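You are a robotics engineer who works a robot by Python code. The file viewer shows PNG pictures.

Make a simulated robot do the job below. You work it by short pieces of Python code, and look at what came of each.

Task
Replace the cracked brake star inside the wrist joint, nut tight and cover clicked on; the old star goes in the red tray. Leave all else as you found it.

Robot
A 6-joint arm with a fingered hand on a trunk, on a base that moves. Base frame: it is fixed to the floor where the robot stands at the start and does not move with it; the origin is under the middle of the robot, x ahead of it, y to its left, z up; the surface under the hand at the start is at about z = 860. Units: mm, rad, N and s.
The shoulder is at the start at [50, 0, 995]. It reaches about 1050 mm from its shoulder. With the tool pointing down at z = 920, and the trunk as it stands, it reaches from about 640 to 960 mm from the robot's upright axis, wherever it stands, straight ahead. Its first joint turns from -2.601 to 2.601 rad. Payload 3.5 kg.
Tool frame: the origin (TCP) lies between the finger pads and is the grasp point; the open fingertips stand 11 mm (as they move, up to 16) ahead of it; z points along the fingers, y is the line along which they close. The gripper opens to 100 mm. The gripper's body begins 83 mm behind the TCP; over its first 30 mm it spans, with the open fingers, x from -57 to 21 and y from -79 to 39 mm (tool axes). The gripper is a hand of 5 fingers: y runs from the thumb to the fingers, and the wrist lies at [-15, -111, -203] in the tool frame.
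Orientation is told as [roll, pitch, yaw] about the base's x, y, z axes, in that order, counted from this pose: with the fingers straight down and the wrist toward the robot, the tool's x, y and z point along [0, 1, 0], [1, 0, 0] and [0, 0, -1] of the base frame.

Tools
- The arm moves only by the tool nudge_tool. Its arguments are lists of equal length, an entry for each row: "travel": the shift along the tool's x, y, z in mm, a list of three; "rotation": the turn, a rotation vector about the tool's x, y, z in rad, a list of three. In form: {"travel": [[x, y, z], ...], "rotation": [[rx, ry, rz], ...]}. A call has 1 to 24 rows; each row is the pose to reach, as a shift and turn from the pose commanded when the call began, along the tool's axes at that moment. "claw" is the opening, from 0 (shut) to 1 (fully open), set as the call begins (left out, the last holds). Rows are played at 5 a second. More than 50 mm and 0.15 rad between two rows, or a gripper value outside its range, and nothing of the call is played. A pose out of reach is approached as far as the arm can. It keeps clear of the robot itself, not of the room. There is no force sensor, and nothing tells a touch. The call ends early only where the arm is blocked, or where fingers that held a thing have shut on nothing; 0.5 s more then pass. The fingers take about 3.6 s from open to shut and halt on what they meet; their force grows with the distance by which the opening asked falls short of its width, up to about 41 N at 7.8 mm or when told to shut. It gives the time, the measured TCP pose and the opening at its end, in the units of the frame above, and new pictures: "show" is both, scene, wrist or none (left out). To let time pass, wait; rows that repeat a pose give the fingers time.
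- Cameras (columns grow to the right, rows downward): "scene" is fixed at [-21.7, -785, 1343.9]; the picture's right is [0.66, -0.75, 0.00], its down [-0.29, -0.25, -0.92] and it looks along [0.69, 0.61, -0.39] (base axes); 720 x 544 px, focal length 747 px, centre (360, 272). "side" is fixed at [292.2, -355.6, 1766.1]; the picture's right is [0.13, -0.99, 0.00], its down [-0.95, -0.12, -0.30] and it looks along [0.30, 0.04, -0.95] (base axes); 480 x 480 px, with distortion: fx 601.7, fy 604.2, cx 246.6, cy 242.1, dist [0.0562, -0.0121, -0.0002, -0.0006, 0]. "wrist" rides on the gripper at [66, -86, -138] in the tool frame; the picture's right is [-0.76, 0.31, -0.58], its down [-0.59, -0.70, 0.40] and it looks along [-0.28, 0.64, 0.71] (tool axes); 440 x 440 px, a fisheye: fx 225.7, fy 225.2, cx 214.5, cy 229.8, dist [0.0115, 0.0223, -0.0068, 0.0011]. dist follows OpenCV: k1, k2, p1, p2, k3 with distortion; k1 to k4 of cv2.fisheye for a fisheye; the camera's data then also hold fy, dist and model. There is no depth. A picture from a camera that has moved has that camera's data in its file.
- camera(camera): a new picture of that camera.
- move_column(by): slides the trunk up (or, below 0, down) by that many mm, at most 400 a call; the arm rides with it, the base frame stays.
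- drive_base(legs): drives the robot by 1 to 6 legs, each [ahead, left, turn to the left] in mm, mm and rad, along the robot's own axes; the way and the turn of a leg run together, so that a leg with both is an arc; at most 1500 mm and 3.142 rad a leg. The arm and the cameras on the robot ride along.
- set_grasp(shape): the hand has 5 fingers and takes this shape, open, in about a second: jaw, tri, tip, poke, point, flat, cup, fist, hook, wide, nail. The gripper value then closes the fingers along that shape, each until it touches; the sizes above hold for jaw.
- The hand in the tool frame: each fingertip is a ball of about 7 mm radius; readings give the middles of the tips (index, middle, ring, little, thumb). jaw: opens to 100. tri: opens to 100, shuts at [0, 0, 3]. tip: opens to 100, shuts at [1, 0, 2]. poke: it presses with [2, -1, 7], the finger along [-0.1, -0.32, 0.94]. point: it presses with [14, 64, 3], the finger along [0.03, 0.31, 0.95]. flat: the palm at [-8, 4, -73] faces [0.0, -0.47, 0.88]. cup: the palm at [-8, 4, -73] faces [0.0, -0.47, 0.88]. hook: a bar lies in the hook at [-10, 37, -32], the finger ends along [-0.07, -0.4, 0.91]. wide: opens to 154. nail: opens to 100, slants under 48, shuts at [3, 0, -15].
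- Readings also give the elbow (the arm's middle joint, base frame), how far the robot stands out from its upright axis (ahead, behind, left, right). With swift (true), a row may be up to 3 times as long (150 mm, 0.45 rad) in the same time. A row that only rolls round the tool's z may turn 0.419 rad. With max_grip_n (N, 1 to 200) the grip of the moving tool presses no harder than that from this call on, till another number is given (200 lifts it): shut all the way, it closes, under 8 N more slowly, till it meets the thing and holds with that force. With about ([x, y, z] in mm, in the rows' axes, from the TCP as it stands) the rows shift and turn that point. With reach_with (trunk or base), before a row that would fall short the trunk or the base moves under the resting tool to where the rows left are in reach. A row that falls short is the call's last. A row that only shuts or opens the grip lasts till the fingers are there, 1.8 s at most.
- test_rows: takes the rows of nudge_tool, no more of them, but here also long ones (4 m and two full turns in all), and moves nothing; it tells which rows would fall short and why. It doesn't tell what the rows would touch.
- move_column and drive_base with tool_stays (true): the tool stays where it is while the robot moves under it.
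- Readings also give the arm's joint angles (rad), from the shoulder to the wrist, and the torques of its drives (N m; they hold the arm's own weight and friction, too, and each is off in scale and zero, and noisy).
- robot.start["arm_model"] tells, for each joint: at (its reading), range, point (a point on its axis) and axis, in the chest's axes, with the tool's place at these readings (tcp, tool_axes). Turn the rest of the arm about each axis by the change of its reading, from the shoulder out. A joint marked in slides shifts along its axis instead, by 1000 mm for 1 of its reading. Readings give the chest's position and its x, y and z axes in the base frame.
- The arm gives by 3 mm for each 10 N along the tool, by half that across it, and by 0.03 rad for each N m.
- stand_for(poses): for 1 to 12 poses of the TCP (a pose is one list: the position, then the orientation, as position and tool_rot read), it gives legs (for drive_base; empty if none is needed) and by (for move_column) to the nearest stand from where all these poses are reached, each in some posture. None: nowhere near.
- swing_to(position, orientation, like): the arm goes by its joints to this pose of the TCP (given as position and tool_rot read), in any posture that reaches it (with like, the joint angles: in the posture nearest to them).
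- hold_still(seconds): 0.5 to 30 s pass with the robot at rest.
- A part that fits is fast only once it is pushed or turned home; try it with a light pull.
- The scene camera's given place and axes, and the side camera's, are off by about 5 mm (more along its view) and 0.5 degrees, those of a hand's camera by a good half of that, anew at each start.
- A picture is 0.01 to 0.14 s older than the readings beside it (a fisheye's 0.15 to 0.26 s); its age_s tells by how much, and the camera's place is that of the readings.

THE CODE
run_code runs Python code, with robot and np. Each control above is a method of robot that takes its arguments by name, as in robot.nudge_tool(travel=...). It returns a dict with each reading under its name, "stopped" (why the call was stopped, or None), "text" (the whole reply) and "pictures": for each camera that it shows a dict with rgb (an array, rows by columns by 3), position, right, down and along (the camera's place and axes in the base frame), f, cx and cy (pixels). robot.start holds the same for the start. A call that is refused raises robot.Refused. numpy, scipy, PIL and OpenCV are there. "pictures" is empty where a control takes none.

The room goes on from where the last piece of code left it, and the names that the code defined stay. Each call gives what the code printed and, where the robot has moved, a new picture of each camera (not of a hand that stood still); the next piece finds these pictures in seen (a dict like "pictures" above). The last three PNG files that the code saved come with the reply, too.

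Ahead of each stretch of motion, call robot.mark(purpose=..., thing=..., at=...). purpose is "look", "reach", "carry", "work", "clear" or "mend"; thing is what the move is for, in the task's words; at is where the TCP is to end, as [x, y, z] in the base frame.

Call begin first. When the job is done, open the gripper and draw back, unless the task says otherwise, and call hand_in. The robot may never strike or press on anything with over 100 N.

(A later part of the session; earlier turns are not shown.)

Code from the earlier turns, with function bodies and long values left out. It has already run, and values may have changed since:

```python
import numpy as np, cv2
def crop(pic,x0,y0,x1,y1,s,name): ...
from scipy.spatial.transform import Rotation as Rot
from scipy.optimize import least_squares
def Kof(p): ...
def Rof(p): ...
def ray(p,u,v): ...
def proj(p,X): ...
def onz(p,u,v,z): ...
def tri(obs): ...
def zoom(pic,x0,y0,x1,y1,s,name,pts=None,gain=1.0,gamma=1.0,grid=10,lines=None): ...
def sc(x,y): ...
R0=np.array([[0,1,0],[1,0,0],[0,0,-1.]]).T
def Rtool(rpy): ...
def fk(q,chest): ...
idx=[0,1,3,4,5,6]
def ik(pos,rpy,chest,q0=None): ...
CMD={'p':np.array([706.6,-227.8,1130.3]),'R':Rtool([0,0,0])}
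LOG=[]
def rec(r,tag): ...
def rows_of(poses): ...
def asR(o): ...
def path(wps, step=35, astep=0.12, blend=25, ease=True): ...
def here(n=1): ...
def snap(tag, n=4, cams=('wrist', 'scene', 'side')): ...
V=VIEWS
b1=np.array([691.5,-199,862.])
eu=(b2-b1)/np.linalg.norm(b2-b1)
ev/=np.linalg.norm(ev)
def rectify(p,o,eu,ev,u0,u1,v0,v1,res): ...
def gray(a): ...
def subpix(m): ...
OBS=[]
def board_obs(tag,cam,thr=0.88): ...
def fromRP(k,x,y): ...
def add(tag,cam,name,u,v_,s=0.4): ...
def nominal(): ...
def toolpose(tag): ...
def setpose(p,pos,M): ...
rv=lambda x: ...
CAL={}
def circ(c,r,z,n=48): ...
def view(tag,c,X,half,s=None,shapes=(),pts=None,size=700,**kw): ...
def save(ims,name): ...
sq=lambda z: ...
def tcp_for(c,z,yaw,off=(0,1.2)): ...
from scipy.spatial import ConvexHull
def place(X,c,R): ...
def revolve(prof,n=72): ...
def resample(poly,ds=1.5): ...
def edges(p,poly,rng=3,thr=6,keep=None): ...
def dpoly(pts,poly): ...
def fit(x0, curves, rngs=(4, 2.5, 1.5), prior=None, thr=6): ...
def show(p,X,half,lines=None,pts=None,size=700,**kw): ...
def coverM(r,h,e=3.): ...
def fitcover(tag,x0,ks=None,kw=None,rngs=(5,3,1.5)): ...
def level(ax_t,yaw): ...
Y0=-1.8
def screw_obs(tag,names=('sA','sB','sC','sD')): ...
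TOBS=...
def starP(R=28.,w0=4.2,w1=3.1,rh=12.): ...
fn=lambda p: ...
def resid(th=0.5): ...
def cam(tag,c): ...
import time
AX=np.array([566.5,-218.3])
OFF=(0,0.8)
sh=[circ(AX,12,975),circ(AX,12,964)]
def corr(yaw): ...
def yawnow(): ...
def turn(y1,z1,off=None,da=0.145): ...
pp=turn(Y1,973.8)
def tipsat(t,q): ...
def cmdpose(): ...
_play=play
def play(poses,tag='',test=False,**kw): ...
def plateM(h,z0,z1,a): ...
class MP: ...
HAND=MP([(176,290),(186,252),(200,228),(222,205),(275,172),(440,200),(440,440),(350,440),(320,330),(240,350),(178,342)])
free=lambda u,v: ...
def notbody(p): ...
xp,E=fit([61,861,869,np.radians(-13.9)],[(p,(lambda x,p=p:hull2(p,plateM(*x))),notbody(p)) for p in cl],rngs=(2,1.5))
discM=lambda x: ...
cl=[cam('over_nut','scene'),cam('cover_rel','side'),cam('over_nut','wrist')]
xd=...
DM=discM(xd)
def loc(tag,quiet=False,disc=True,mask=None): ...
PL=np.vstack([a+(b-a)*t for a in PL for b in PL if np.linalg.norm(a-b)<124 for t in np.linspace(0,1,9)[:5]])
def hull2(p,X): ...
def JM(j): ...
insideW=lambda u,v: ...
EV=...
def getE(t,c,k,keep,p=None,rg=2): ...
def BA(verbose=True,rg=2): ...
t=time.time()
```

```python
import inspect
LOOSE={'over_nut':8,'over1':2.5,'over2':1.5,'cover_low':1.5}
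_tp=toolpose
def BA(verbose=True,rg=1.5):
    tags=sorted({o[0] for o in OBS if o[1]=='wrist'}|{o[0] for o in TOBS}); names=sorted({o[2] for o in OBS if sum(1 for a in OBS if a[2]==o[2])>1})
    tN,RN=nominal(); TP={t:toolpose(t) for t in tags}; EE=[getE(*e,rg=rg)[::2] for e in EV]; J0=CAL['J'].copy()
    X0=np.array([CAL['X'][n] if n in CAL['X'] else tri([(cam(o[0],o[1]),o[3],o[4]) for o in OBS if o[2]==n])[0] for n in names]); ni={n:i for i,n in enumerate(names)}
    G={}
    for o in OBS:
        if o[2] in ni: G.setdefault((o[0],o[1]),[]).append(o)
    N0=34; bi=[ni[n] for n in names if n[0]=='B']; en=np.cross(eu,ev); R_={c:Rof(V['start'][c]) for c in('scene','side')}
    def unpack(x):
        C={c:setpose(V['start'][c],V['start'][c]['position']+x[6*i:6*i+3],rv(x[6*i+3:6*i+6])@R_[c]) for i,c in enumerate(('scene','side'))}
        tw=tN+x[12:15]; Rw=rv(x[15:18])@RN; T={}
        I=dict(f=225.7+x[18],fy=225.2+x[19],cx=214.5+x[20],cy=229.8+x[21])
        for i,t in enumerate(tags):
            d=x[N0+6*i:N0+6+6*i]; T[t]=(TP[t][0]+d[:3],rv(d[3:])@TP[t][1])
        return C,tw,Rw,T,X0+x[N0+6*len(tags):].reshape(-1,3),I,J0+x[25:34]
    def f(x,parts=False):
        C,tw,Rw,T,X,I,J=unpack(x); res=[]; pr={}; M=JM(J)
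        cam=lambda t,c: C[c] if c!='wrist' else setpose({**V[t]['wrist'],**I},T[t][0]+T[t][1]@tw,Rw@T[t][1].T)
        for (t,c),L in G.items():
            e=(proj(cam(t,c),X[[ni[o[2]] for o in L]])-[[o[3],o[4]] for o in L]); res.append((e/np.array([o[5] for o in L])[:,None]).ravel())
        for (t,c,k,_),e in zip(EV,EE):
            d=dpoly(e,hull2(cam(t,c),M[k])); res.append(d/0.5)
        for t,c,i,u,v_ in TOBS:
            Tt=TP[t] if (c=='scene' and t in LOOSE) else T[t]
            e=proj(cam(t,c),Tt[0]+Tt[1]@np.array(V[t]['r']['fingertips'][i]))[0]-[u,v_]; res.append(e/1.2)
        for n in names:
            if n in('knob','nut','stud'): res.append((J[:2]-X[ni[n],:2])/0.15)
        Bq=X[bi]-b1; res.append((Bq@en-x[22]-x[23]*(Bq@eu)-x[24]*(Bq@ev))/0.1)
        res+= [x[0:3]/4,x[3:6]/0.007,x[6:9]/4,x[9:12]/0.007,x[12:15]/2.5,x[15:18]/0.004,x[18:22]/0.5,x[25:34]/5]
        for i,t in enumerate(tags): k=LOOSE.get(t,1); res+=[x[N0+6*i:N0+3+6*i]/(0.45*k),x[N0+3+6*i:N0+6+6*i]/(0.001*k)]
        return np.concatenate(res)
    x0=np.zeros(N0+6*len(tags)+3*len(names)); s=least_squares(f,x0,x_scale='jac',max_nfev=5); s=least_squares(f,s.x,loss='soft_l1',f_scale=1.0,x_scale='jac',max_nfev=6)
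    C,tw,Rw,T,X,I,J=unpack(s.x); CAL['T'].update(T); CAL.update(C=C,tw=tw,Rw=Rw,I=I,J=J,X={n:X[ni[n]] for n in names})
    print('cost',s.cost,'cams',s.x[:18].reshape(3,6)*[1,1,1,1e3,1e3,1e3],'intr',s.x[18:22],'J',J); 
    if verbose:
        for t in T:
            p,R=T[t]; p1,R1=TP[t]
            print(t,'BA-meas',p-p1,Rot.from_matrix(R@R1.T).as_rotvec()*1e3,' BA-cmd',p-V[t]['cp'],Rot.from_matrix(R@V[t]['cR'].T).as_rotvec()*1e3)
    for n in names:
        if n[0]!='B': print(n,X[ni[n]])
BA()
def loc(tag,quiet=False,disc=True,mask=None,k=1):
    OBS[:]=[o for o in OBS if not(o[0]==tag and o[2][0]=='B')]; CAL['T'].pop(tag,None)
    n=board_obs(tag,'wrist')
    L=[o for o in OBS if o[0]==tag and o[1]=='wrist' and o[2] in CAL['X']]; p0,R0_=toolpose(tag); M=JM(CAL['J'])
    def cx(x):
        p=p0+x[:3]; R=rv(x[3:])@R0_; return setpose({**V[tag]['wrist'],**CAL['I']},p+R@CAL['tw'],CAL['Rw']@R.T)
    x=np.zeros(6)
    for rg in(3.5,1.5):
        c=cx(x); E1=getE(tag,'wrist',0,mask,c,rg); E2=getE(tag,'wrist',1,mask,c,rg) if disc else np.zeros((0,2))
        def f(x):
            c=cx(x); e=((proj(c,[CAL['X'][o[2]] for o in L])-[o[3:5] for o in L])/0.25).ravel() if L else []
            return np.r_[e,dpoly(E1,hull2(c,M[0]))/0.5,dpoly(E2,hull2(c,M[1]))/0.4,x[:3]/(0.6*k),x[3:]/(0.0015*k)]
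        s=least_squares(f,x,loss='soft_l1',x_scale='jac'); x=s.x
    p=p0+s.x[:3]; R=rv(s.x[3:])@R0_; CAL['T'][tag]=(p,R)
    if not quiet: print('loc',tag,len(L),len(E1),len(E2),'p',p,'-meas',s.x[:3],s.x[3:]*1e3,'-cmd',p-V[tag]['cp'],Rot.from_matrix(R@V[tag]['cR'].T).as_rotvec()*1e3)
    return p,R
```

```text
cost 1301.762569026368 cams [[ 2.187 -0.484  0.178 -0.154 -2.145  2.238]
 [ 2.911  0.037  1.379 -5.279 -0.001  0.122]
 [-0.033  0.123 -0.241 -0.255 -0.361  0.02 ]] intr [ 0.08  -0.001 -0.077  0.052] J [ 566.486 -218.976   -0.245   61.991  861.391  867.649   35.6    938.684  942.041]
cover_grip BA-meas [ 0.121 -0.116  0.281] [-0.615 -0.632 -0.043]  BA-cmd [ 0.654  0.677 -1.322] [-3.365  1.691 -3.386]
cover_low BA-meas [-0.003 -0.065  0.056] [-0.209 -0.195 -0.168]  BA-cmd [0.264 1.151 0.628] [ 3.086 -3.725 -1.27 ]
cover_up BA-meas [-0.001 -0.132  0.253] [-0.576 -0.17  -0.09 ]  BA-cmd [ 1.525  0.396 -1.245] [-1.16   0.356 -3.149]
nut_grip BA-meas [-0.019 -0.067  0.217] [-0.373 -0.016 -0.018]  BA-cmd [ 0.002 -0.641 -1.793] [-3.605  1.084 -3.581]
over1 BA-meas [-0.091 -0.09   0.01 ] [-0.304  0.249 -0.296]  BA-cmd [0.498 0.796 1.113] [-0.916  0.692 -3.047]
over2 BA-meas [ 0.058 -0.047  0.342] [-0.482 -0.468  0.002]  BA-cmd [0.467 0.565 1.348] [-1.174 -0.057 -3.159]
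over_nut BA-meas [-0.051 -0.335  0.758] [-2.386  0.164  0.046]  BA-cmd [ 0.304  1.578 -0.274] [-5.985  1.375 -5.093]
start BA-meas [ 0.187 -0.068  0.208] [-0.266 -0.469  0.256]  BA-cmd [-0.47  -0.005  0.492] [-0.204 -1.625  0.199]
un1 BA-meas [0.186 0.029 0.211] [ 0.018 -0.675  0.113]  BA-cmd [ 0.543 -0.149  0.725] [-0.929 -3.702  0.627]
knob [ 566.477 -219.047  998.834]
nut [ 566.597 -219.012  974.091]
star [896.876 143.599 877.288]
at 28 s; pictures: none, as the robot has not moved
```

```python
import scipy.optimize as so, types
def least_squares(f,x0,loss=None,f_scale=1.0,max_nfev=None,**kw):
    x=np.array(x0,float); lam=1e-7
    rho={None:lambda z:z,'soft_l1':lambda z:2*(np.sqrt(1+z)-1),'cauchy':np.log1p}[loss]
    wt={None:lambda z:np.ones_like(z),'soft_l1':lambda z:1/np.sqrt(1+z),'cauchy':lambda z:1/(1+z)}[loss]
    C=lambda r:0.5*f_scale**2*rho((r/f_scale)**2).sum()
    r=f(x)
    for it in range(max_nfev or 25):
        J=np.array([(f(x+1e-5*e)-r)/1e-5 for e in np.eye(len(x))]).T; w=wt((r/f_scale)**2); H=J.T@(J*w[:,None]); g=J.T@(w*r); ok=False
        for k in range(8):
            d=-np.linalg.solve(H+lam*np.diag(np.diag(H))+1e-12*np.eye(len(x)),g); r2=f(x+d)
            if C(r2)<=C(r): ok=True; break
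            lam*=20
        if not ok: break
        gain=C(r)-C(r2); x=x+d; r=r2; lam=max(lam/20,1e-9)
        if gain<1e-4*C(r)+1e-14: break
    return types.SimpleNamespace(x=x,fun=r,cost=C(r),jac=J*np.sqrt(w)[:,None])
BA(False,3.5); BA(True,1.5)
```

```text
cost 137.60632521842646 cams [[ 6.856  1.58  -0.059  2.054 -4.224  3.552]
 [ 2.392 -1.233 -2.936 -7.8    0.959  0.041]
 [ 0.552  0.495 -0.342 -1.905 -4.476  2.118]] intr [ 0.021  0.185 -0.151 -0.559] J [ 566.153 -219.473   -0.245   61.929  860.808  867.186   35.562  938.286  942.759]
knob [ 566.13  -219.48   998.266]
nut [ 566.229 -219.464  973.584]
star [896.588 142.484 876.608]
cost 73.17882760681857 cams [[ 7.109  1.526  0.117  2.302 -4.045  3.52 ]
 [ 2.041 -1.216 -3.034 -8.156  0.851  0.173]
 [ 0.558  0.442 -0.313 -1.443 -4.391  2.044]] intr [ 0.035  0.181 -0.208 -0.432] J [ 566.148 -219.491   -0.245   61.944  861.037  867.251   35.608  938.323  942.158]
cover_grip BA-meas [ 0.396 -0.405 -0.006] [ 0.806 -0.202 -0.087]  BA-cmd [ 0.928  0.388 -1.608] [-1.945  2.123 -3.428]
cover_low BA-meas [-0.651 -0.392 -0.049] [-0.247  0.505 -0.265]  BA-cmd [-0.384  0.824  0.524] [ 3.047 -3.026 -1.368]
cover_up BA-meas [-0.538  0.074  0.476] [-0.364  0.029  0.197]  BA-cmd [ 0.987  0.602 -1.023] [-0.949  0.555 -2.861]
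nut_grip BA-meas [ 0.35  -0.09   1.161] [-0.051  0.199  0.754]  BA-cmd [ 0.371 -0.665 -0.849] [-3.283  1.299 -2.809]
over1 BA-meas [-1.114  0.383 -0.904] [ 0.474  0.476 -0.426]  BA-cmd [-0.525  1.269  0.199] [-0.139  0.921 -3.177]
over2 BA-meas [0.004 0.506 0.609] [-0.333 -0.236  0.164]  BA-cmd [0.413 1.118 1.616] [-1.025  0.176 -2.998]
over_nut BA-meas [-0.621 -1.685  3.172] [-4.113 -1.976 11.949]  BA-cmd [-0.266  0.228  2.14 ] [-7.714 -0.791  6.806]
start BA-meas [ 0.122  0.091 -0.373] [ 0.027 -0.16  -0.345]  BA-cmd [-0.535  0.154 -0.09 ] [ 0.089 -1.316 -0.403]
un1 BA-meas [ 0.122  0.04  -1.13 ] [-0.161 -0.031 -0.393]  BA-cmd [ 0.48  -0.138 -0.616] [-1.109 -3.057  0.121]
knob [ 566.121 -219.498  998.226]
nut [ 566.217 -219.487  973.546]
star [896.892 142.805 876.32 ]
at 28 s; pictures: none, as the robot has not moved
```

```python
AX=CAL['J'][:2].copy(); Y1=0.53
def corr(yaw): return np.zeros(3)
def nutview(tag,name='a.png'):
    sh=[circ(AX,12,973.6)]
    save([view(tag,'scene',[*AX,968],24,gamma=0.6,shapes=sh),view(tag,'wrist',[*AX,968],30,gamma=0.6,pts=[[*AX,973.6]])],name)
def unscrew(n,z,lift=2.5):
    robot.mark(purpose='work',thing='nut',at=tcp_for(AX,z+lift,Y1,OFF).tolist())
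    play(here(1),'open',claw=0.34)
    play(turn(Y0,z),'back')
    play(here(1),'close',claw=0.165)
    play(turn(Y1,z+lift),'unscrew %d'%n)
    t='un%d'%n; snap(t); loc(t); nutview(t)
unscrew(2,973.6)
```

```text
13 open t 29.8 stopped None 
  cmd [ 565.863 -218.546  973.65 ] [0.    0.    0.563] 
  pos [566.8, -219.5, 973.4] [-0.003, -0.002, 0.563] d [ 0.937 -0.954 -0.25 ] w 34.6 
  tips [[8.9, 24.4, 3.5], [-9.8, 24.5, 3.9], [-22.5, -17.1, -40.5], [-33.1, -16.1, -49.1], [-0.1, -24.5, 3.3]] 
  q [0.593, 2.026, 0.0, 0.099, 0.59, -1.703, -0.981] tq [-2.44, 14.88, -0.49, 12.15, 0.86, 0.44, -0.01] chest [-0.1, 0.4, 921.0]
14 back t 33.9 stopped None 
  cmd [ 566.33  -218.712  973.6  ] [ 0.   0.  -1.8] 
  pos [567.3, -219.7, 973.1] [0.002, -0.004, -1.797] d [ 0.97  -0.988 -0.5  ] w 35.0 
  tips [[8.9, 24.4, 3.5], [-9.8, 24.5, 3.9], [-22.5, -17.1, -40.5], [-33.1, -16.1, -49.1], [-0.1, -24.5, 3.3]] 
  q [0.199, 2.011, 0.0, 0.115, -0.703, -1.934, 1.314] tq [-2.68, 15.62, -0.61, 11.73, -0.58, 0.24, -0.04] chest [-0.0, 0.7, 921.0]
15 close t 35.4 stopped None 
  cmd [ 566.33  -218.712  973.6  ] [ 0.   0.  -1.8] 
  pos [567.1, -219.8, 972.9] [0.0, -0.004, -1.797] d [ 0.77  -1.088 -0.7  ] w 17.8 
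  tips [[8.8, 14.0, 3.8], [-9.0, 16.4, 4.6], [-23.5, -19.0, -46.9], [-30.8, -19.1, -56.7], [0.9, -15.8, 2.2]] 
  q [0.199, 2.011, 0.0, 0.115, -0.703, -1.932, 1.312] tq [-2.7, 15.85, -0.66, 11.97, -0.43, 0.4, 0.05] chest [-0.0, 0.7, 921.0]
16 unscrew 2 t 39.5 stopped None 
  cmd [ 565.458 -219.896  976.1  ] [0.   0.   0.53] 
  pos [565.2, -219.4, 973.7] [0.002, -0.007, 0.526] d [-0.258  0.496 -2.4  ] w 17.3 
  tips [[8.5, 15.6, 4.2], [-9.2, 14.3, 4.3], [-23.2, -18.8, -53.9], [-32.1, -16.2, -61.6], [3.0, -17.8, 3.4]] 
  q [0.597, 2.032, 0.0, 0.096, 0.583, -1.689, -0.948] tq [-3.57, 14.47, -0.79, 10.16, 1.42, -0.09, 0.08] chest [-0.0, 0.2, 921.0]
loc un2 6 129 77 p [ 566.272 -220.483  975.381] -meas [ 0.874 -0.488  1.044] [-6.459 -4.246 -8.109] -cmd [ 0.814 -0.587 -0.719] [ -1.741  -9.012 -12.231]
at 39 s; pictures: scene, wrist, side, a.png
```

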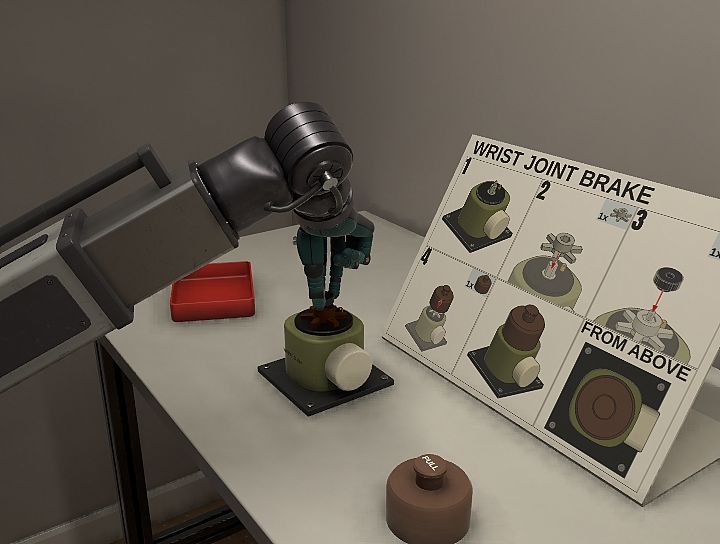

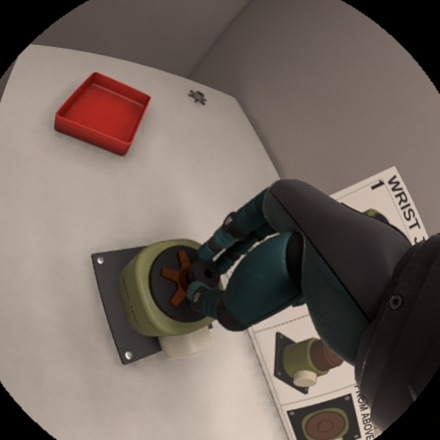

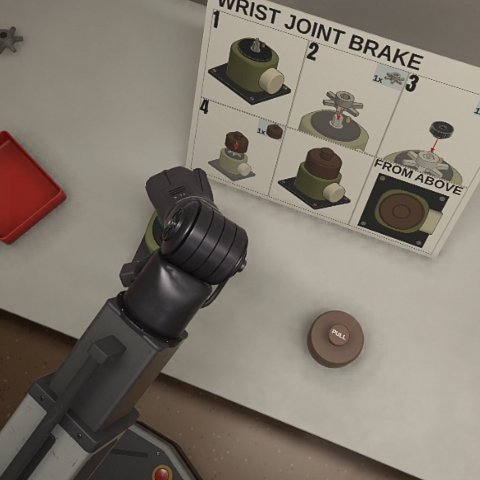

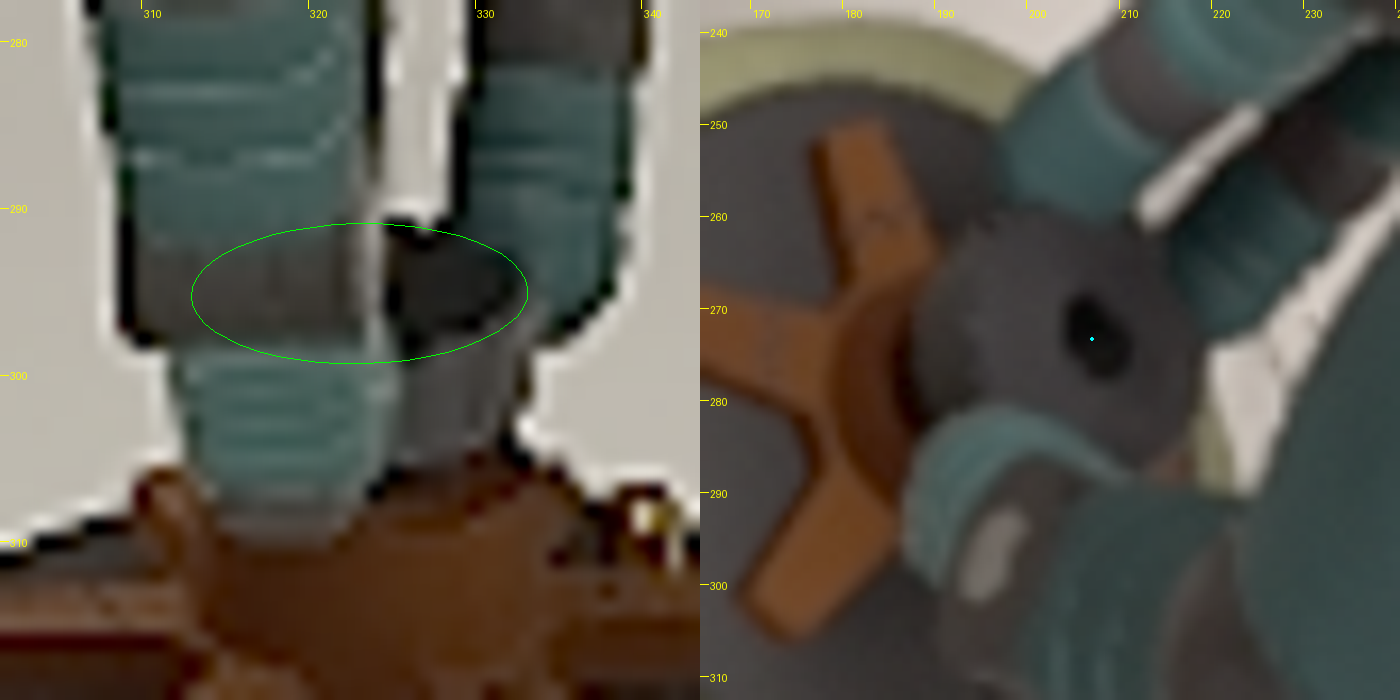

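```python
def prof(tags):
    for u in (326,327):
        print('u',u,'rows',list(range(286,310)))
        for t in tags: print('  %-9s'%t,gray(V[t]['scene']['rgb'])[286:310,u].round().astype(int))
prof(['over_nut','un1','un2'])
save([view(t,'wrist',[*AX,970],18,gamma=0.7,gain=1.8) for t in('un1','un2')],'a.png')
```

```text
u 326 rows [286, 287, 288, 289, 290, 291, 292, 293, 294, 295, 296, 297, 298, 299, 300, 301, 302, 303, 304, 305, 306, 307, 308, 309]
  over_nut  [109 159 138 139 175   0  10  18   8  11  19  17  12  34  32  28  28  28  28  41   2   6  19  13]
  un1       [147 148 151 158 201   0   4   3   0   0   1   0   0   5  27  21  21  15  19  34   0   1  12   9]
  un2       [143 145 145 148 182   0   0   6   7   6   7   3   0   4  23  23  21  22  24  37   2   6  16  12]
u 327 rows [286, 287, 288, 289, 290, 291, 292, 293, 294, 295, 296, 297, 298, 299, 300, 301, 302, 303, 304, 305, 306, 307, 308, 309]
  over_nut  [  4 125 149 138 165  62   5  17  19  19  17  17  11  26  28  28  28  28  29  29   5  10  17  14]
  un1       [164 126 170  68 157   0   4   7   7   8   8   5   0  16  27  24  25  24  27  29   0   3   6   5]
  un2       [135 141 144 150 183  92   0   7   8   8   8   7   3  15  26  24  25  25  25  25   6   9  16  12]
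at 39 s; pictures: a.png
```

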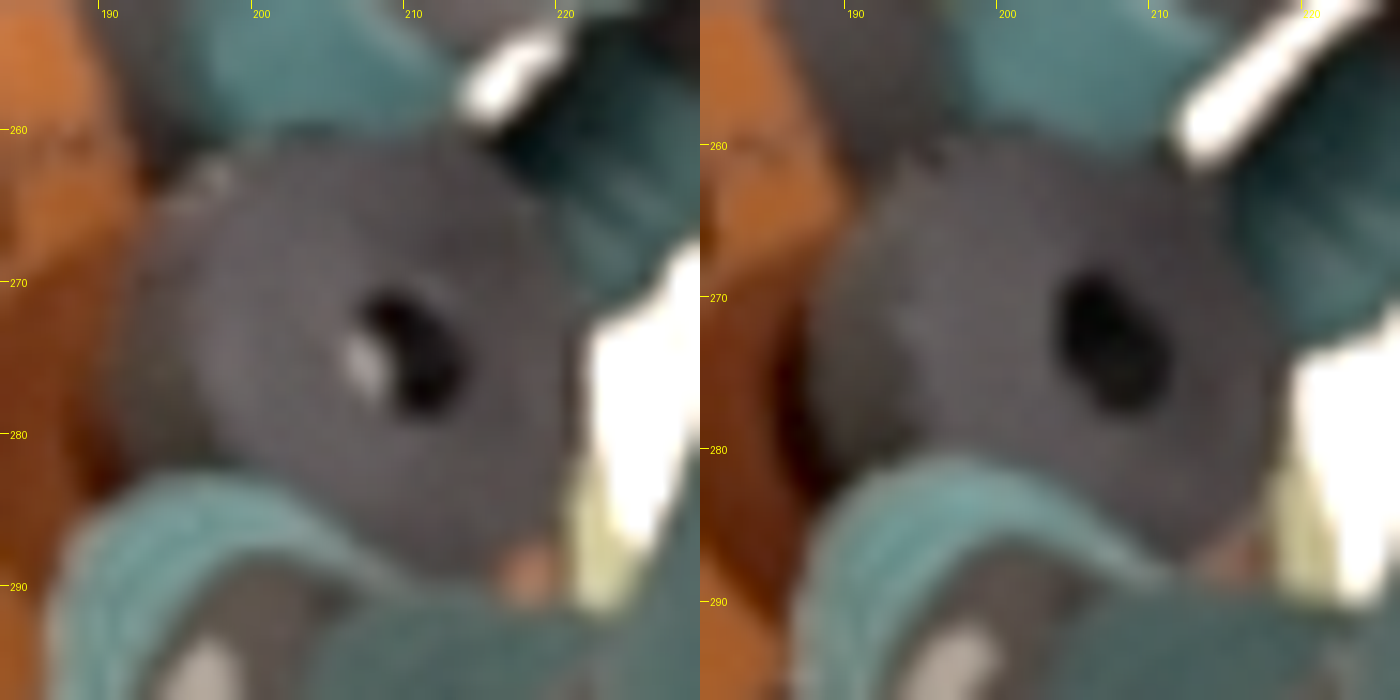

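```python
def jac(q):
    q=np.array(q,float); p,R=fk(q,[0,0,0]); J=[]
    for i in idx:
        d=q.copy(); d[i]+=1e-5; p2,R2=fk(d,[0,0,0]); J.append(np.r_[(p2-p)/1000/1e-5,Rot.from_matrix(R2@R.T).as_rotvec()/1e-5])
    return np.array(J)
def wrench(a,b):
    ra,rb=LOG[a]['r'],LOG[b]['r']; J=jac(ra['joint angles']); d=(np.array(ra['joint torques'])-rb['joint torques'])[idx]
    Ji=np.linalg.inv(J); sd=np.sqrt((Ji**2)@(np.array([0.15,0.25,0.25,0.04,0.04,0.025])**2*2))
    return Ji@d,sd
for a,b in((11,10),(12,13),(15,14),(16,13),(7,8),(4,3)): print(a,b,LOG[a]['tag'],*wrench(a,b))
```

```text
11 10 close nut [-0.168  2.787  0.396  0.166 -0.112  0.047] [0.408 0.403 0.564 0.114 0.097 0.063]
12 13 unscrew 1 [ 2.11  -0.676  1.408 -0.208  0.137  0.039] [0.419 0.415 0.576 0.115 0.097 0.064]
15 14 close [ 0.195 -0.1    0.116  0.128 -0.206  0.029] [0.409 0.403 0.564 0.114 0.097 0.063]
16 13 unscrew 2 [-0.747  2.235 -0.7    0.25  -0.018  0.14 ] [0.421 0.418 0.577 0.115 0.098 0.065]
7 8 cover down [ 1.016 -0.61   2.292  0.039 -0.033  0.027] [0.427 0.423 0.64  0.105 0.104 0.082]
4 3 close [-1.538  1.674  1.8   -0.191 -0.056 -0.096] [0.466 0.48  0.609 0.114 0.099 0.077]
at 39 s; pictures: none, as the robot has not moved
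```

```python
robot.mark(purpose='work',thing='nut',at=tcp_for(AX,973.5,Y1,OFF).tolist())
play(here(1),'open',claw=0.32)
play(turn(Y0,972.8),'back')
play(here(2),'close',claw=0.0)
snap('g3'); loc('g3'); nutview('g3')
print(wrench(-1,-2))
```

```text
17 open t 41.2 stopped None 
  cmd [ 565.458 -219.896  976.1  ] [0.   0.   0.53] 
  pos [565.7, -220.4, 976.2] [0.002, -0.005, 0.526] d [ 0.242 -0.504  0.1  ] w 33.0 
  tips [[8.1, 23.2, 2.5], [-9.3, 24.0, 4.1], [-23.5, -17.7, -41.9], [-32.7, -16.2, -50.8], [-0.5, -23.5, 4.1]] 
  q [0.595, 2.032, 0.0, 0.096, 0.583, -1.691, -0.946] tq [-2.72, 14.95, -0.53, 12.13, 0.89, 0.44, 0.0] chest [-0.1, 0.4, 921.0]
18 back t 45.4 stopped None 
  cmd [ 566.33  -218.712  972.8  ] [ 0.   0.  -1.8] 
  pos [567.0, -218.7, 972.7] [0.006, -0.004, -1.802] d [ 0.67   0.012 -0.1  ] w 33.0 
  tips [[8.1, 23.2, 2.5], [-9.2, 23.4, 3.9], [-23.9, -17.9, -40.2], [-32.5, -15.8, -49.0], [-0.5, -23.5, 4.1]] 
  q [0.201, 2.012, 0.0, 0.115, -0.7, -1.934, 1.319] tq [-2.41, 15.08, -0.59, 11.56, -0.48, 0.3, -0.06] chest [-0.0, 0.7, 921.0]
19 close t 47.3 stopped None 
  cmd [ 566.33  -218.712  972.8  ] [ 0.   0.  -1.8] 
  pos [567.8, -218.5, 972.6] [0.004, -0.001, -1.8] d [ 1.47   0.212 -0.2  ] w 15.7 
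  tips [[5.9, 14.4, 3.8], [-11.0, 14.9, 2.5], [-22.0, -18.2, -46.8], [-31.1, -18.1, -57.3], [0.5, -15.3, 2.1]] 
  q [0.201, 2.011, 0.0, 0.115, -0.7, -1.93, 1.318] tq [-1.86, 15.74, -0.74, 8.65, -0.82, -0.43, -0.04] chest [0.4, 0.7, 921.0]
loc g3 9 153 73 p [ 567.021 -218.159  972.152] -meas [-0.548  0.839 -0.167] [ 0.243  0.448 -1.544] -cmd [ 0.691  0.553 -0.648] [-1.772 -3.376 -1.058]
(array([-3.502,  0.613,  0.718, -0.058, -0.074, -0.097]), array([0.409, 0.403, 0.564, 0.114, 0.097, 0.063]))
at 47 s; pictures: scene, wrist, side, a.png
```

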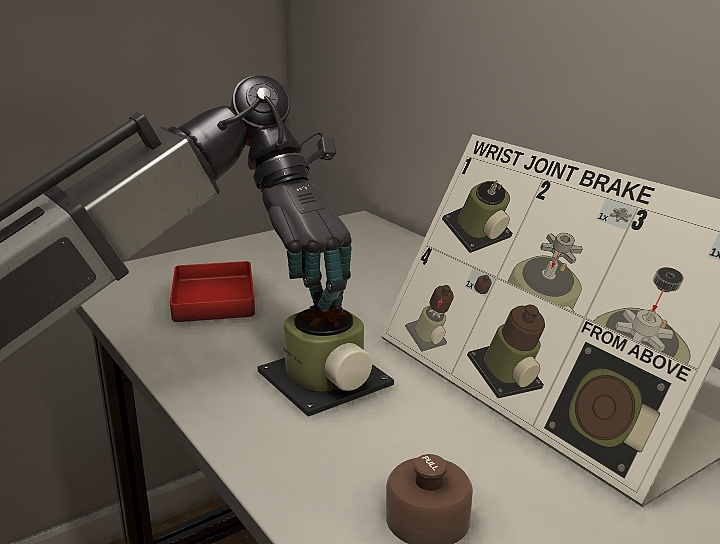

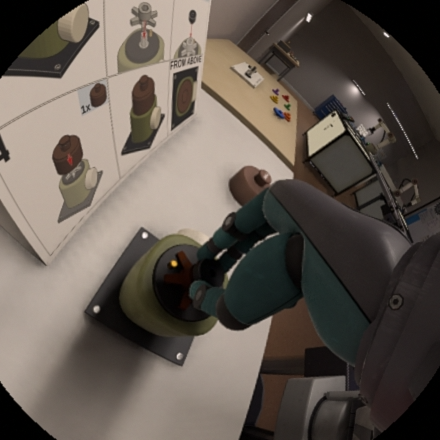

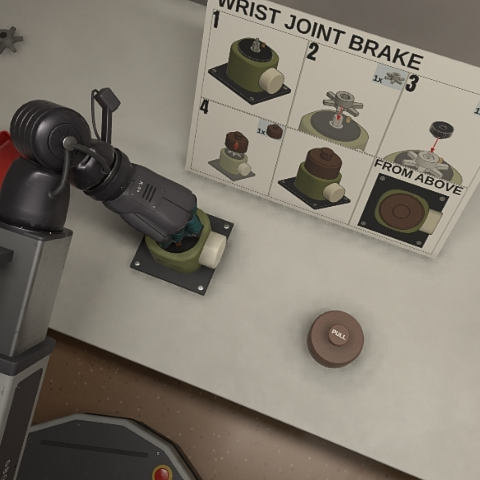

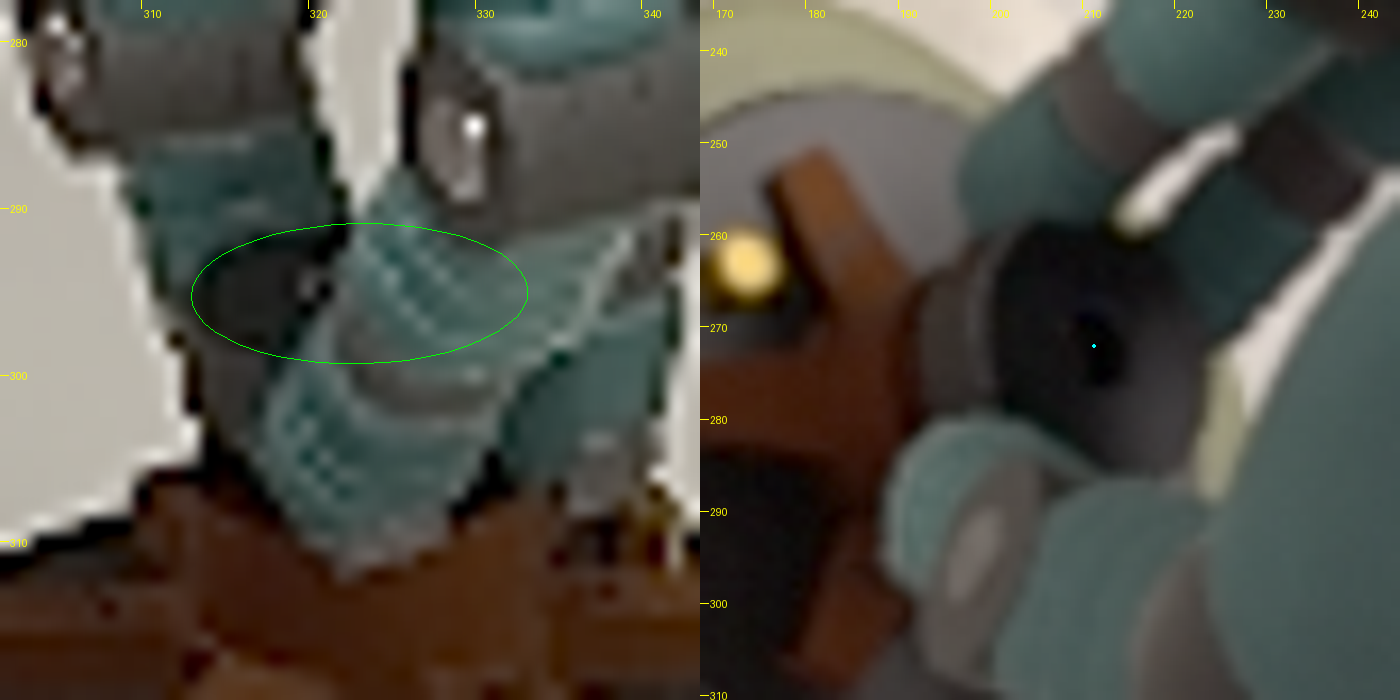

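```python
play(turn(Y1,974.3),'unscrew 3')
snap('un3'); loc('un3'); nutview('un3'); print(wrench(-1,17)); prof(['over_nut','un1','un2','un3'])
```

```text
20 unscrew 3 t 50.9 stopped stopped in row 14: the held thing left the tool; the commanded pose is now the measured one 
  cmd [ 565.458 -219.896  974.3  ] [0.   0.   0.53] 
  pos [573.7, -226.2, 973.3] [-0.007, -0.011, -0.025] d [ 8.242 -6.304 -1.   ] w 6.9 
  tips [[4.6, 10.4, 2.2], [-10.2, 3.2, 2.0], [-22.9, -20.9, -57.4], [-31.9, -17.2, -65.1], [13.9, 8.5, -5.8]] 
  q [0.522, 2.065, 0.0, 0.058, 0.29, -1.47, -0.438] tq [-2.18, 15.34, -0.88, 3.08, 0.34, -1.62, -0.05] chest [-0.8, -0.7, 920.1]
loc un3 11 169 88 p [ 572.064 -224.693  972.459] -meas [-1.307  1.106 -0.731] [-0.574  3.109 -0.828] -cmd [ 6.606 -4.797 -1.841] [  -6.191   -9.291 -556.679]
(array([-9.549,  3.561, -0.416, -0.389,  0.118, -0.25 ]), array([0.448, 0.454, 0.609, 0.107, 0.105, 0.075]))
u 326 rows [286, 287, 288, 289, 290, 291, 292, 293, 294, 295, 296, 297, 298, 299, 300, 301, 302, 303, 304, 305, 306, 307, 308, 309]
  over_nut  [109 159 138 139 175   0  10  18   8  11  19  17  12  34  32  28  28  28  28  41   2   6  19  13]
  un1       [147 148 151 158 201   0   4   3   0   0   1   0   0   5  27  21  21  15  19  34   0   1  12   9]
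  un2       [143 145 145 148 182   0   0   6   7   6   7   3   0   4  23  23  21  22  24  37   2   6  16  12]
  un3       [21 17 26  8  7  2  3  8  3  5  8  7  1 33 35 28 28 28 27 38  6  7 18 14]
u 327 rows [286, 287, 288, 289, 290, 291, 292, 293, 294, 295, 296, 297, 298, 299, 300, 301, 302, 303, 304, 305, 306, 307, 308, 309]
  over_nut  [  4 125 149 138 165  62   5  17  19  19  17  17  11  26  28  28  28  28  29  29   5  10  17  14]
  un1       [164 126 170  68 157   0   4   7   7   8   8   5   0  16  27  24  25  24  27  29   0   3   6   5]
  un2       [135 141 144 150 183  92   0   7   8   8   8   7   3  15  26  24  25  25  25  25   6   9  16  12]
  un3       [17 34 14  9 11  2  3  5  8  6  7  7  0 31 30 29 28 27 29 29 12 11 18 14]
at 51 s; pictures: scene, wrist, side, a.png
```

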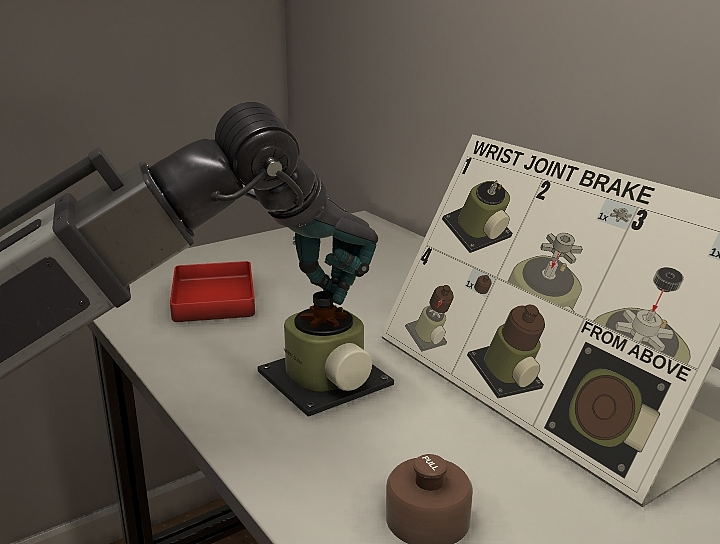

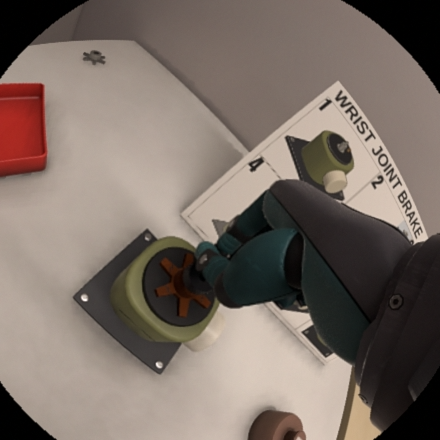

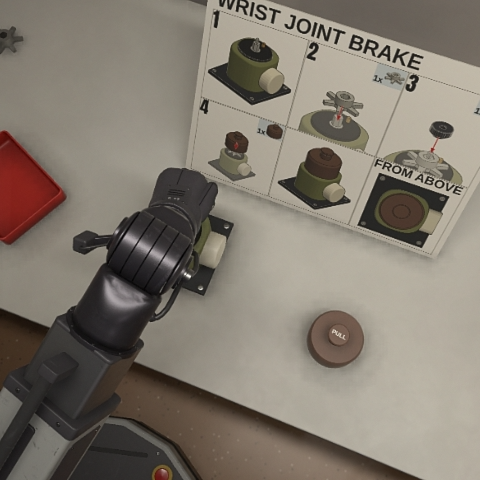

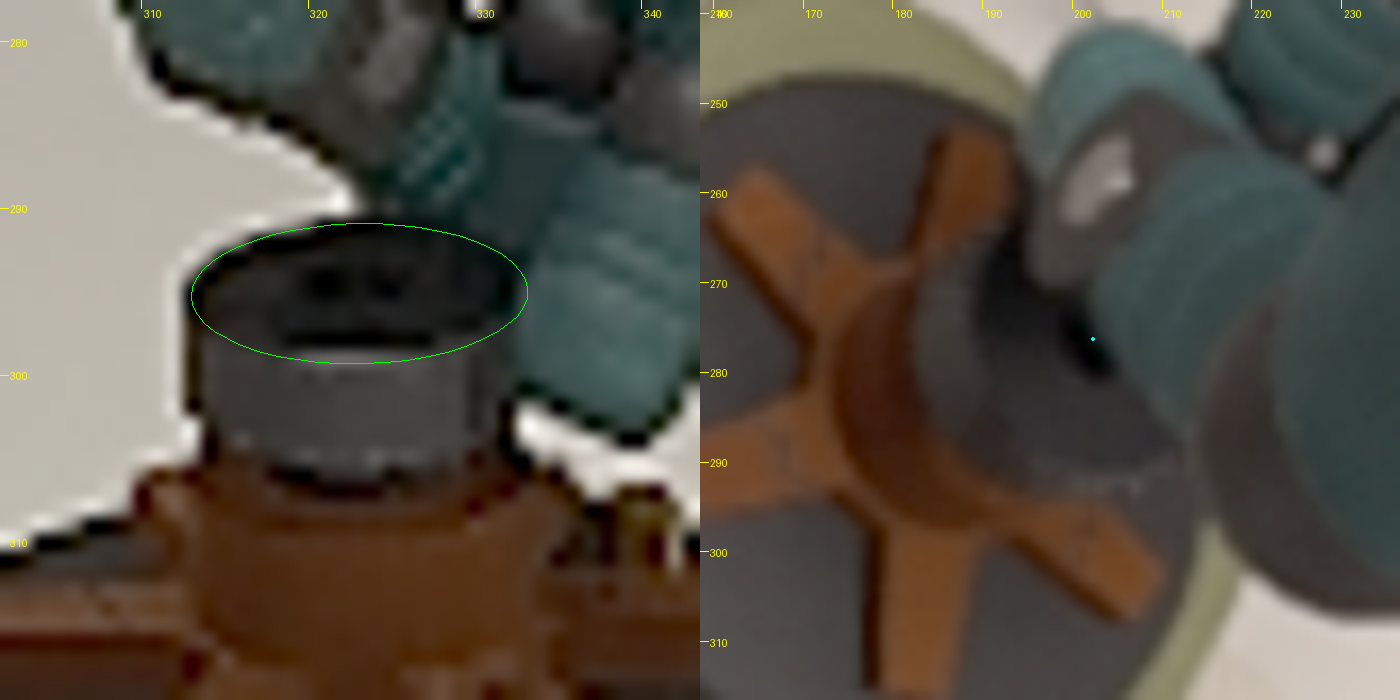

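```python
print(LOG[-1]['r']['text'])
def resync(off=(0.4,0.1,0.3)):
    p,R=cmdpose(); CMD['p']=p+off; CMD['R']=R; print('resync',CMD['p'],Rot.from_matrix(R@R0.T).as_euler('xyz'))
resync()
OFF=(2.0,0.8)
g=tcp_for(AX,971.5,Y0,OFF)
robot.mark(purpose='mend',thing='nut',at=g.tolist())
p0=CMD['p'].copy()
pp=path([(p0+[1,0,15],-0.06),(tcp_for(AX,988,-0.9,OFF),-0.9),(tcp_for(AX,984,-1.4,OFF),-1.4),(g,Y0)],step=7,astep=0.14,blend=5)
play(pp+pp[-1:],'reset',claw=0.36)
snap('g4o'); loc('g4o'); nutview('g4o')
```

```text
time: 50.9
position: [573.7, -226.2, 973.3]
tool_rot: [-0.007, -0.011, -0.025]
grip_width: 6.9
shape: tri
fingertips: [[4.6, 10.4, 2.2], [-10.2, 3.2, 2.0], [-22.9, -20.9, -57.4], [-31.9, -17.2, -65.1], [13.9, 8.5, -5.8]]
joint angles: [0.522, 2.065, 0.0, 0.058, 0.29, -1.47, -0.438]
joint torques: [-2.18, 15.34, -0.88, 3.08, 0.34, -1.62, -0.05]
elbow: [385.8, -191.7, 1128.1]
joints allow a turn about the tool's z of: [1.92, -0.524]
trunk travel left (down, up): [-416.0, 294.0]
robot x, y, heading: [-0.5, -1.0, -0.002]
stands out: [616.0, 310.0, 310.0, 310.0]
chest position: [-0.8, -0.7, 920.1]
chest axes: [[1.0, 0.0004, 0.0], [-0.0004, 1.0, 0.0003], [0.0, -0.0003, 1.0]]
stopped in row 14: the held thing left the tool; the commanded pose is now the measured one
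resync [ 570.3  -224.05  973.3 ] [-0.008 -0.007 -0.027]
21 reset t 54.7 stopped None 
  cmd [ 564.382 -218.258  971.5  ] [ 0.   0.  -1.8] 
  pos [563.6, -217.6, 971.0] [-0.004, -0.001, -1.8] d [-0.782  0.658 -0.5  ] w 34.0 
  tips [[8.1, 24.1, 4.4], [-8.3, 24.8, 3.5], [-23.7, -16.5, -40.0], [-33.2, -16.0, -49.0], [-0.1, -25.9, 3.2]] 
  q [0.199, 2.011, 0.0, 0.113, -0.703, -1.939, 1.314] tq [-2.28, 15.52, -0.94, 11.72, -0.43, 0.32, -0.08] chest [-1.3, -0.3, 920.0]
loc g4o 12 159 77 p [ 564.925 -216.974  971.848] -meas [0.934 0.799 0.611] [-1.086 -1.054 -0.925] -cmd [0.543 1.284 0.348] [-0.966  2.705 -1.443]
at 55 s; pictures: scene, wrist, side, a.png
```

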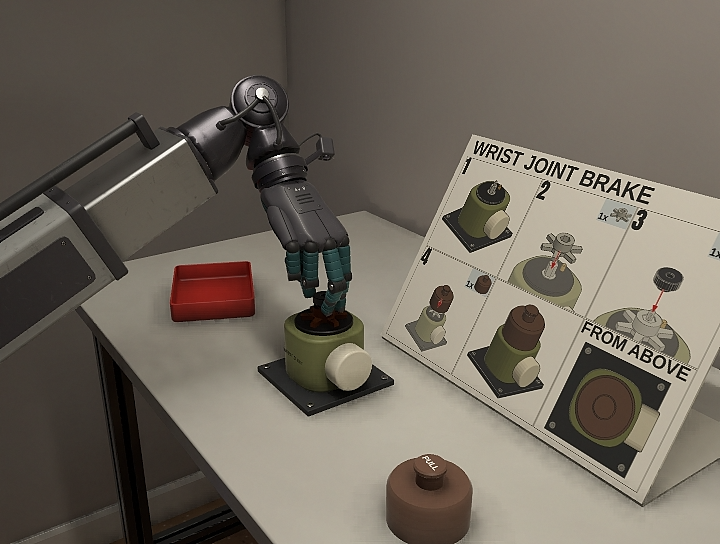

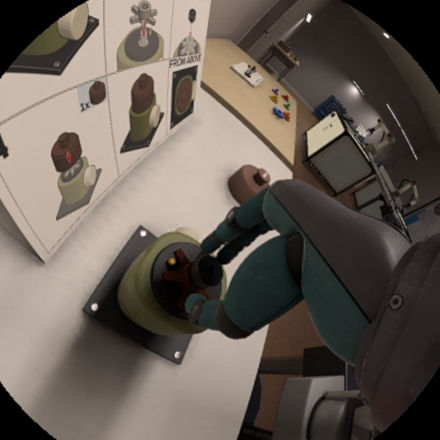

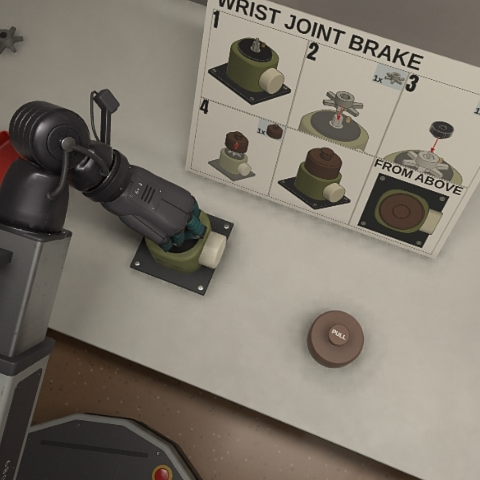

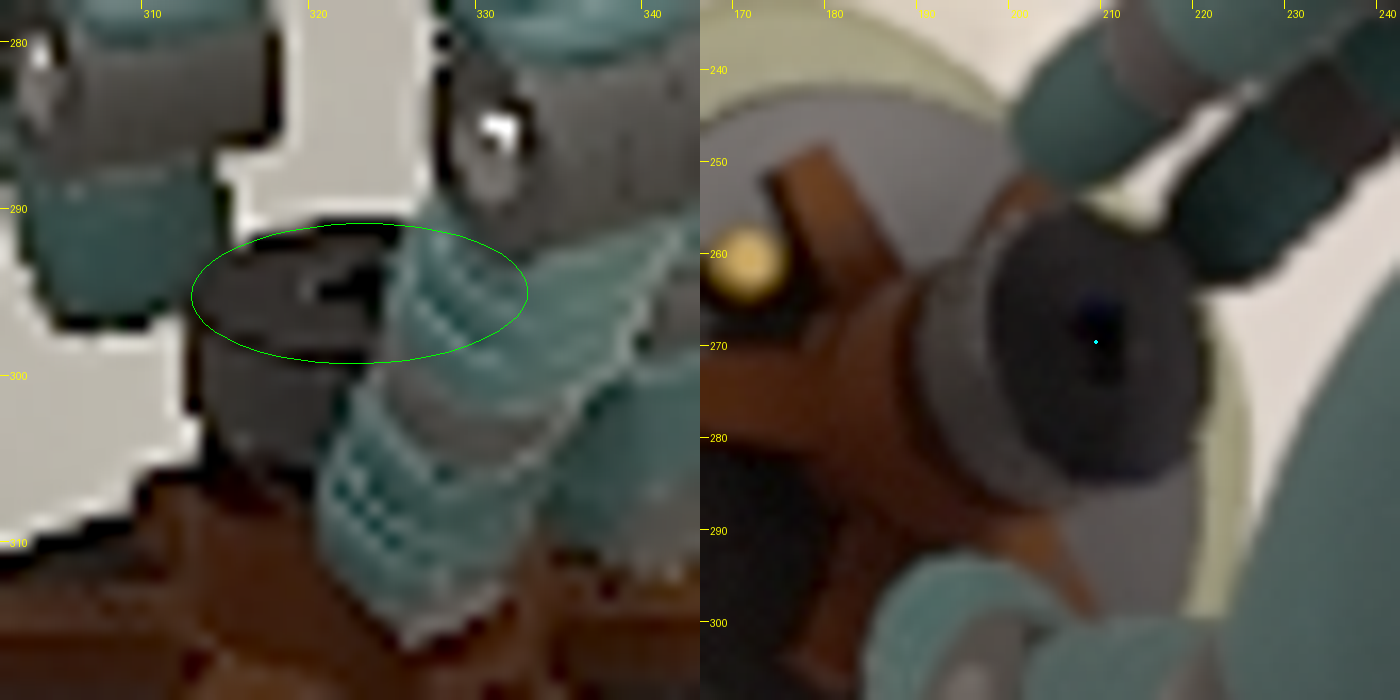

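```python
CMD['p']=CMD['p']+[0,0.6,0]
robot.mark(purpose='work',thing='nut',at=tcp_for(AX,972,Y1,OFF).tolist())
play([(tcp_for(AX,971.5,Y0,OFF),asR(Y0))],'close',claw=0.125)
snap('g4',n=3); print(wrench(-1,21))
play(turn(Y0+0.55,971.5,da=0.12),'turn a bit')
snap('t4'); loc('t4'); print(wrench(-1,21))
save([view(t,'wrist',[*AX,968],30,gamma=0.6) for t in('g4','t4')],'a.png'); nutview('t4','b.png')
```

```text
22 close t 56.0 stopped None 
  cmd [ 564.382 -218.258  971.5  ] [ 0.   0.  -1.8] 
  pos [564.1, -218.1, 970.5] [-0.002, -0.003, -1.798] d [-0.282  0.158 -1.   ] w 14.5 
  tips [[7.6, 15.9, 3.3], [-9.3, 14.1, 3.6], [-24.5, -17.4, -45.1], [-31.5, -17.9, -55.5], [-1.3, -16.2, 1.8]] 
  q [0.199, 2.011, 0.0, 0.113, -0.702, -1.936, 1.311] tq [-1.73, 15.63, -0.5, 10.29, -0.65, -0.11, -0.05] chest [-1.1, -0.3, 920.1]
(array([-1.689, -0.118,  0.111,  0.012,  0.03 , -0.121]), array([0.409, 0.404, 0.566, 0.114, 0.097, 0.063]))
23 turn a bit t 57.7 stopped None 
  cmd [ 563.998 -219.363  971.5  ] [ 0.    0.   -1.25] 
  pos [563.5, -219.8, 972.1] [-0.002, 0.002, -1.259] d [-0.498 -0.437  0.6  ] w 13.7 
  tips [[8.9, 16.3, 4.1], [-10.6, 12.9, 2.9], [-22.8, -19.2, -54.7], [-31.7, -17.0, -62.8], [2.9, -15.7, 2.4]] 
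  q [0.25, 2.056, 0.0, 0.065, -0.536, -1.662, 0.846] tq [-3.57, 14.56, -0.6, 14.47, -0.05, 1.04, -0.04] chest [-1.1, 0.1, 921.2]
loc t4 14 148 76 p [ 563.382 -219.655  971.785] -meas [-0.057  0.207 -0.099] [ 0.198  0.686 -3.497] -cmd [-0.615 -0.292  0.285] [  1.385   3.962 -11.826]
(array([ 4.13 ,  0.753, -1.344, -0.262,  0.09 , -0.007]), array([0.437, 0.449, 0.603, 0.119, 0.093, 0.069]))
at 58 s; pictures: scene, wrist, side, a.png, b.png
```

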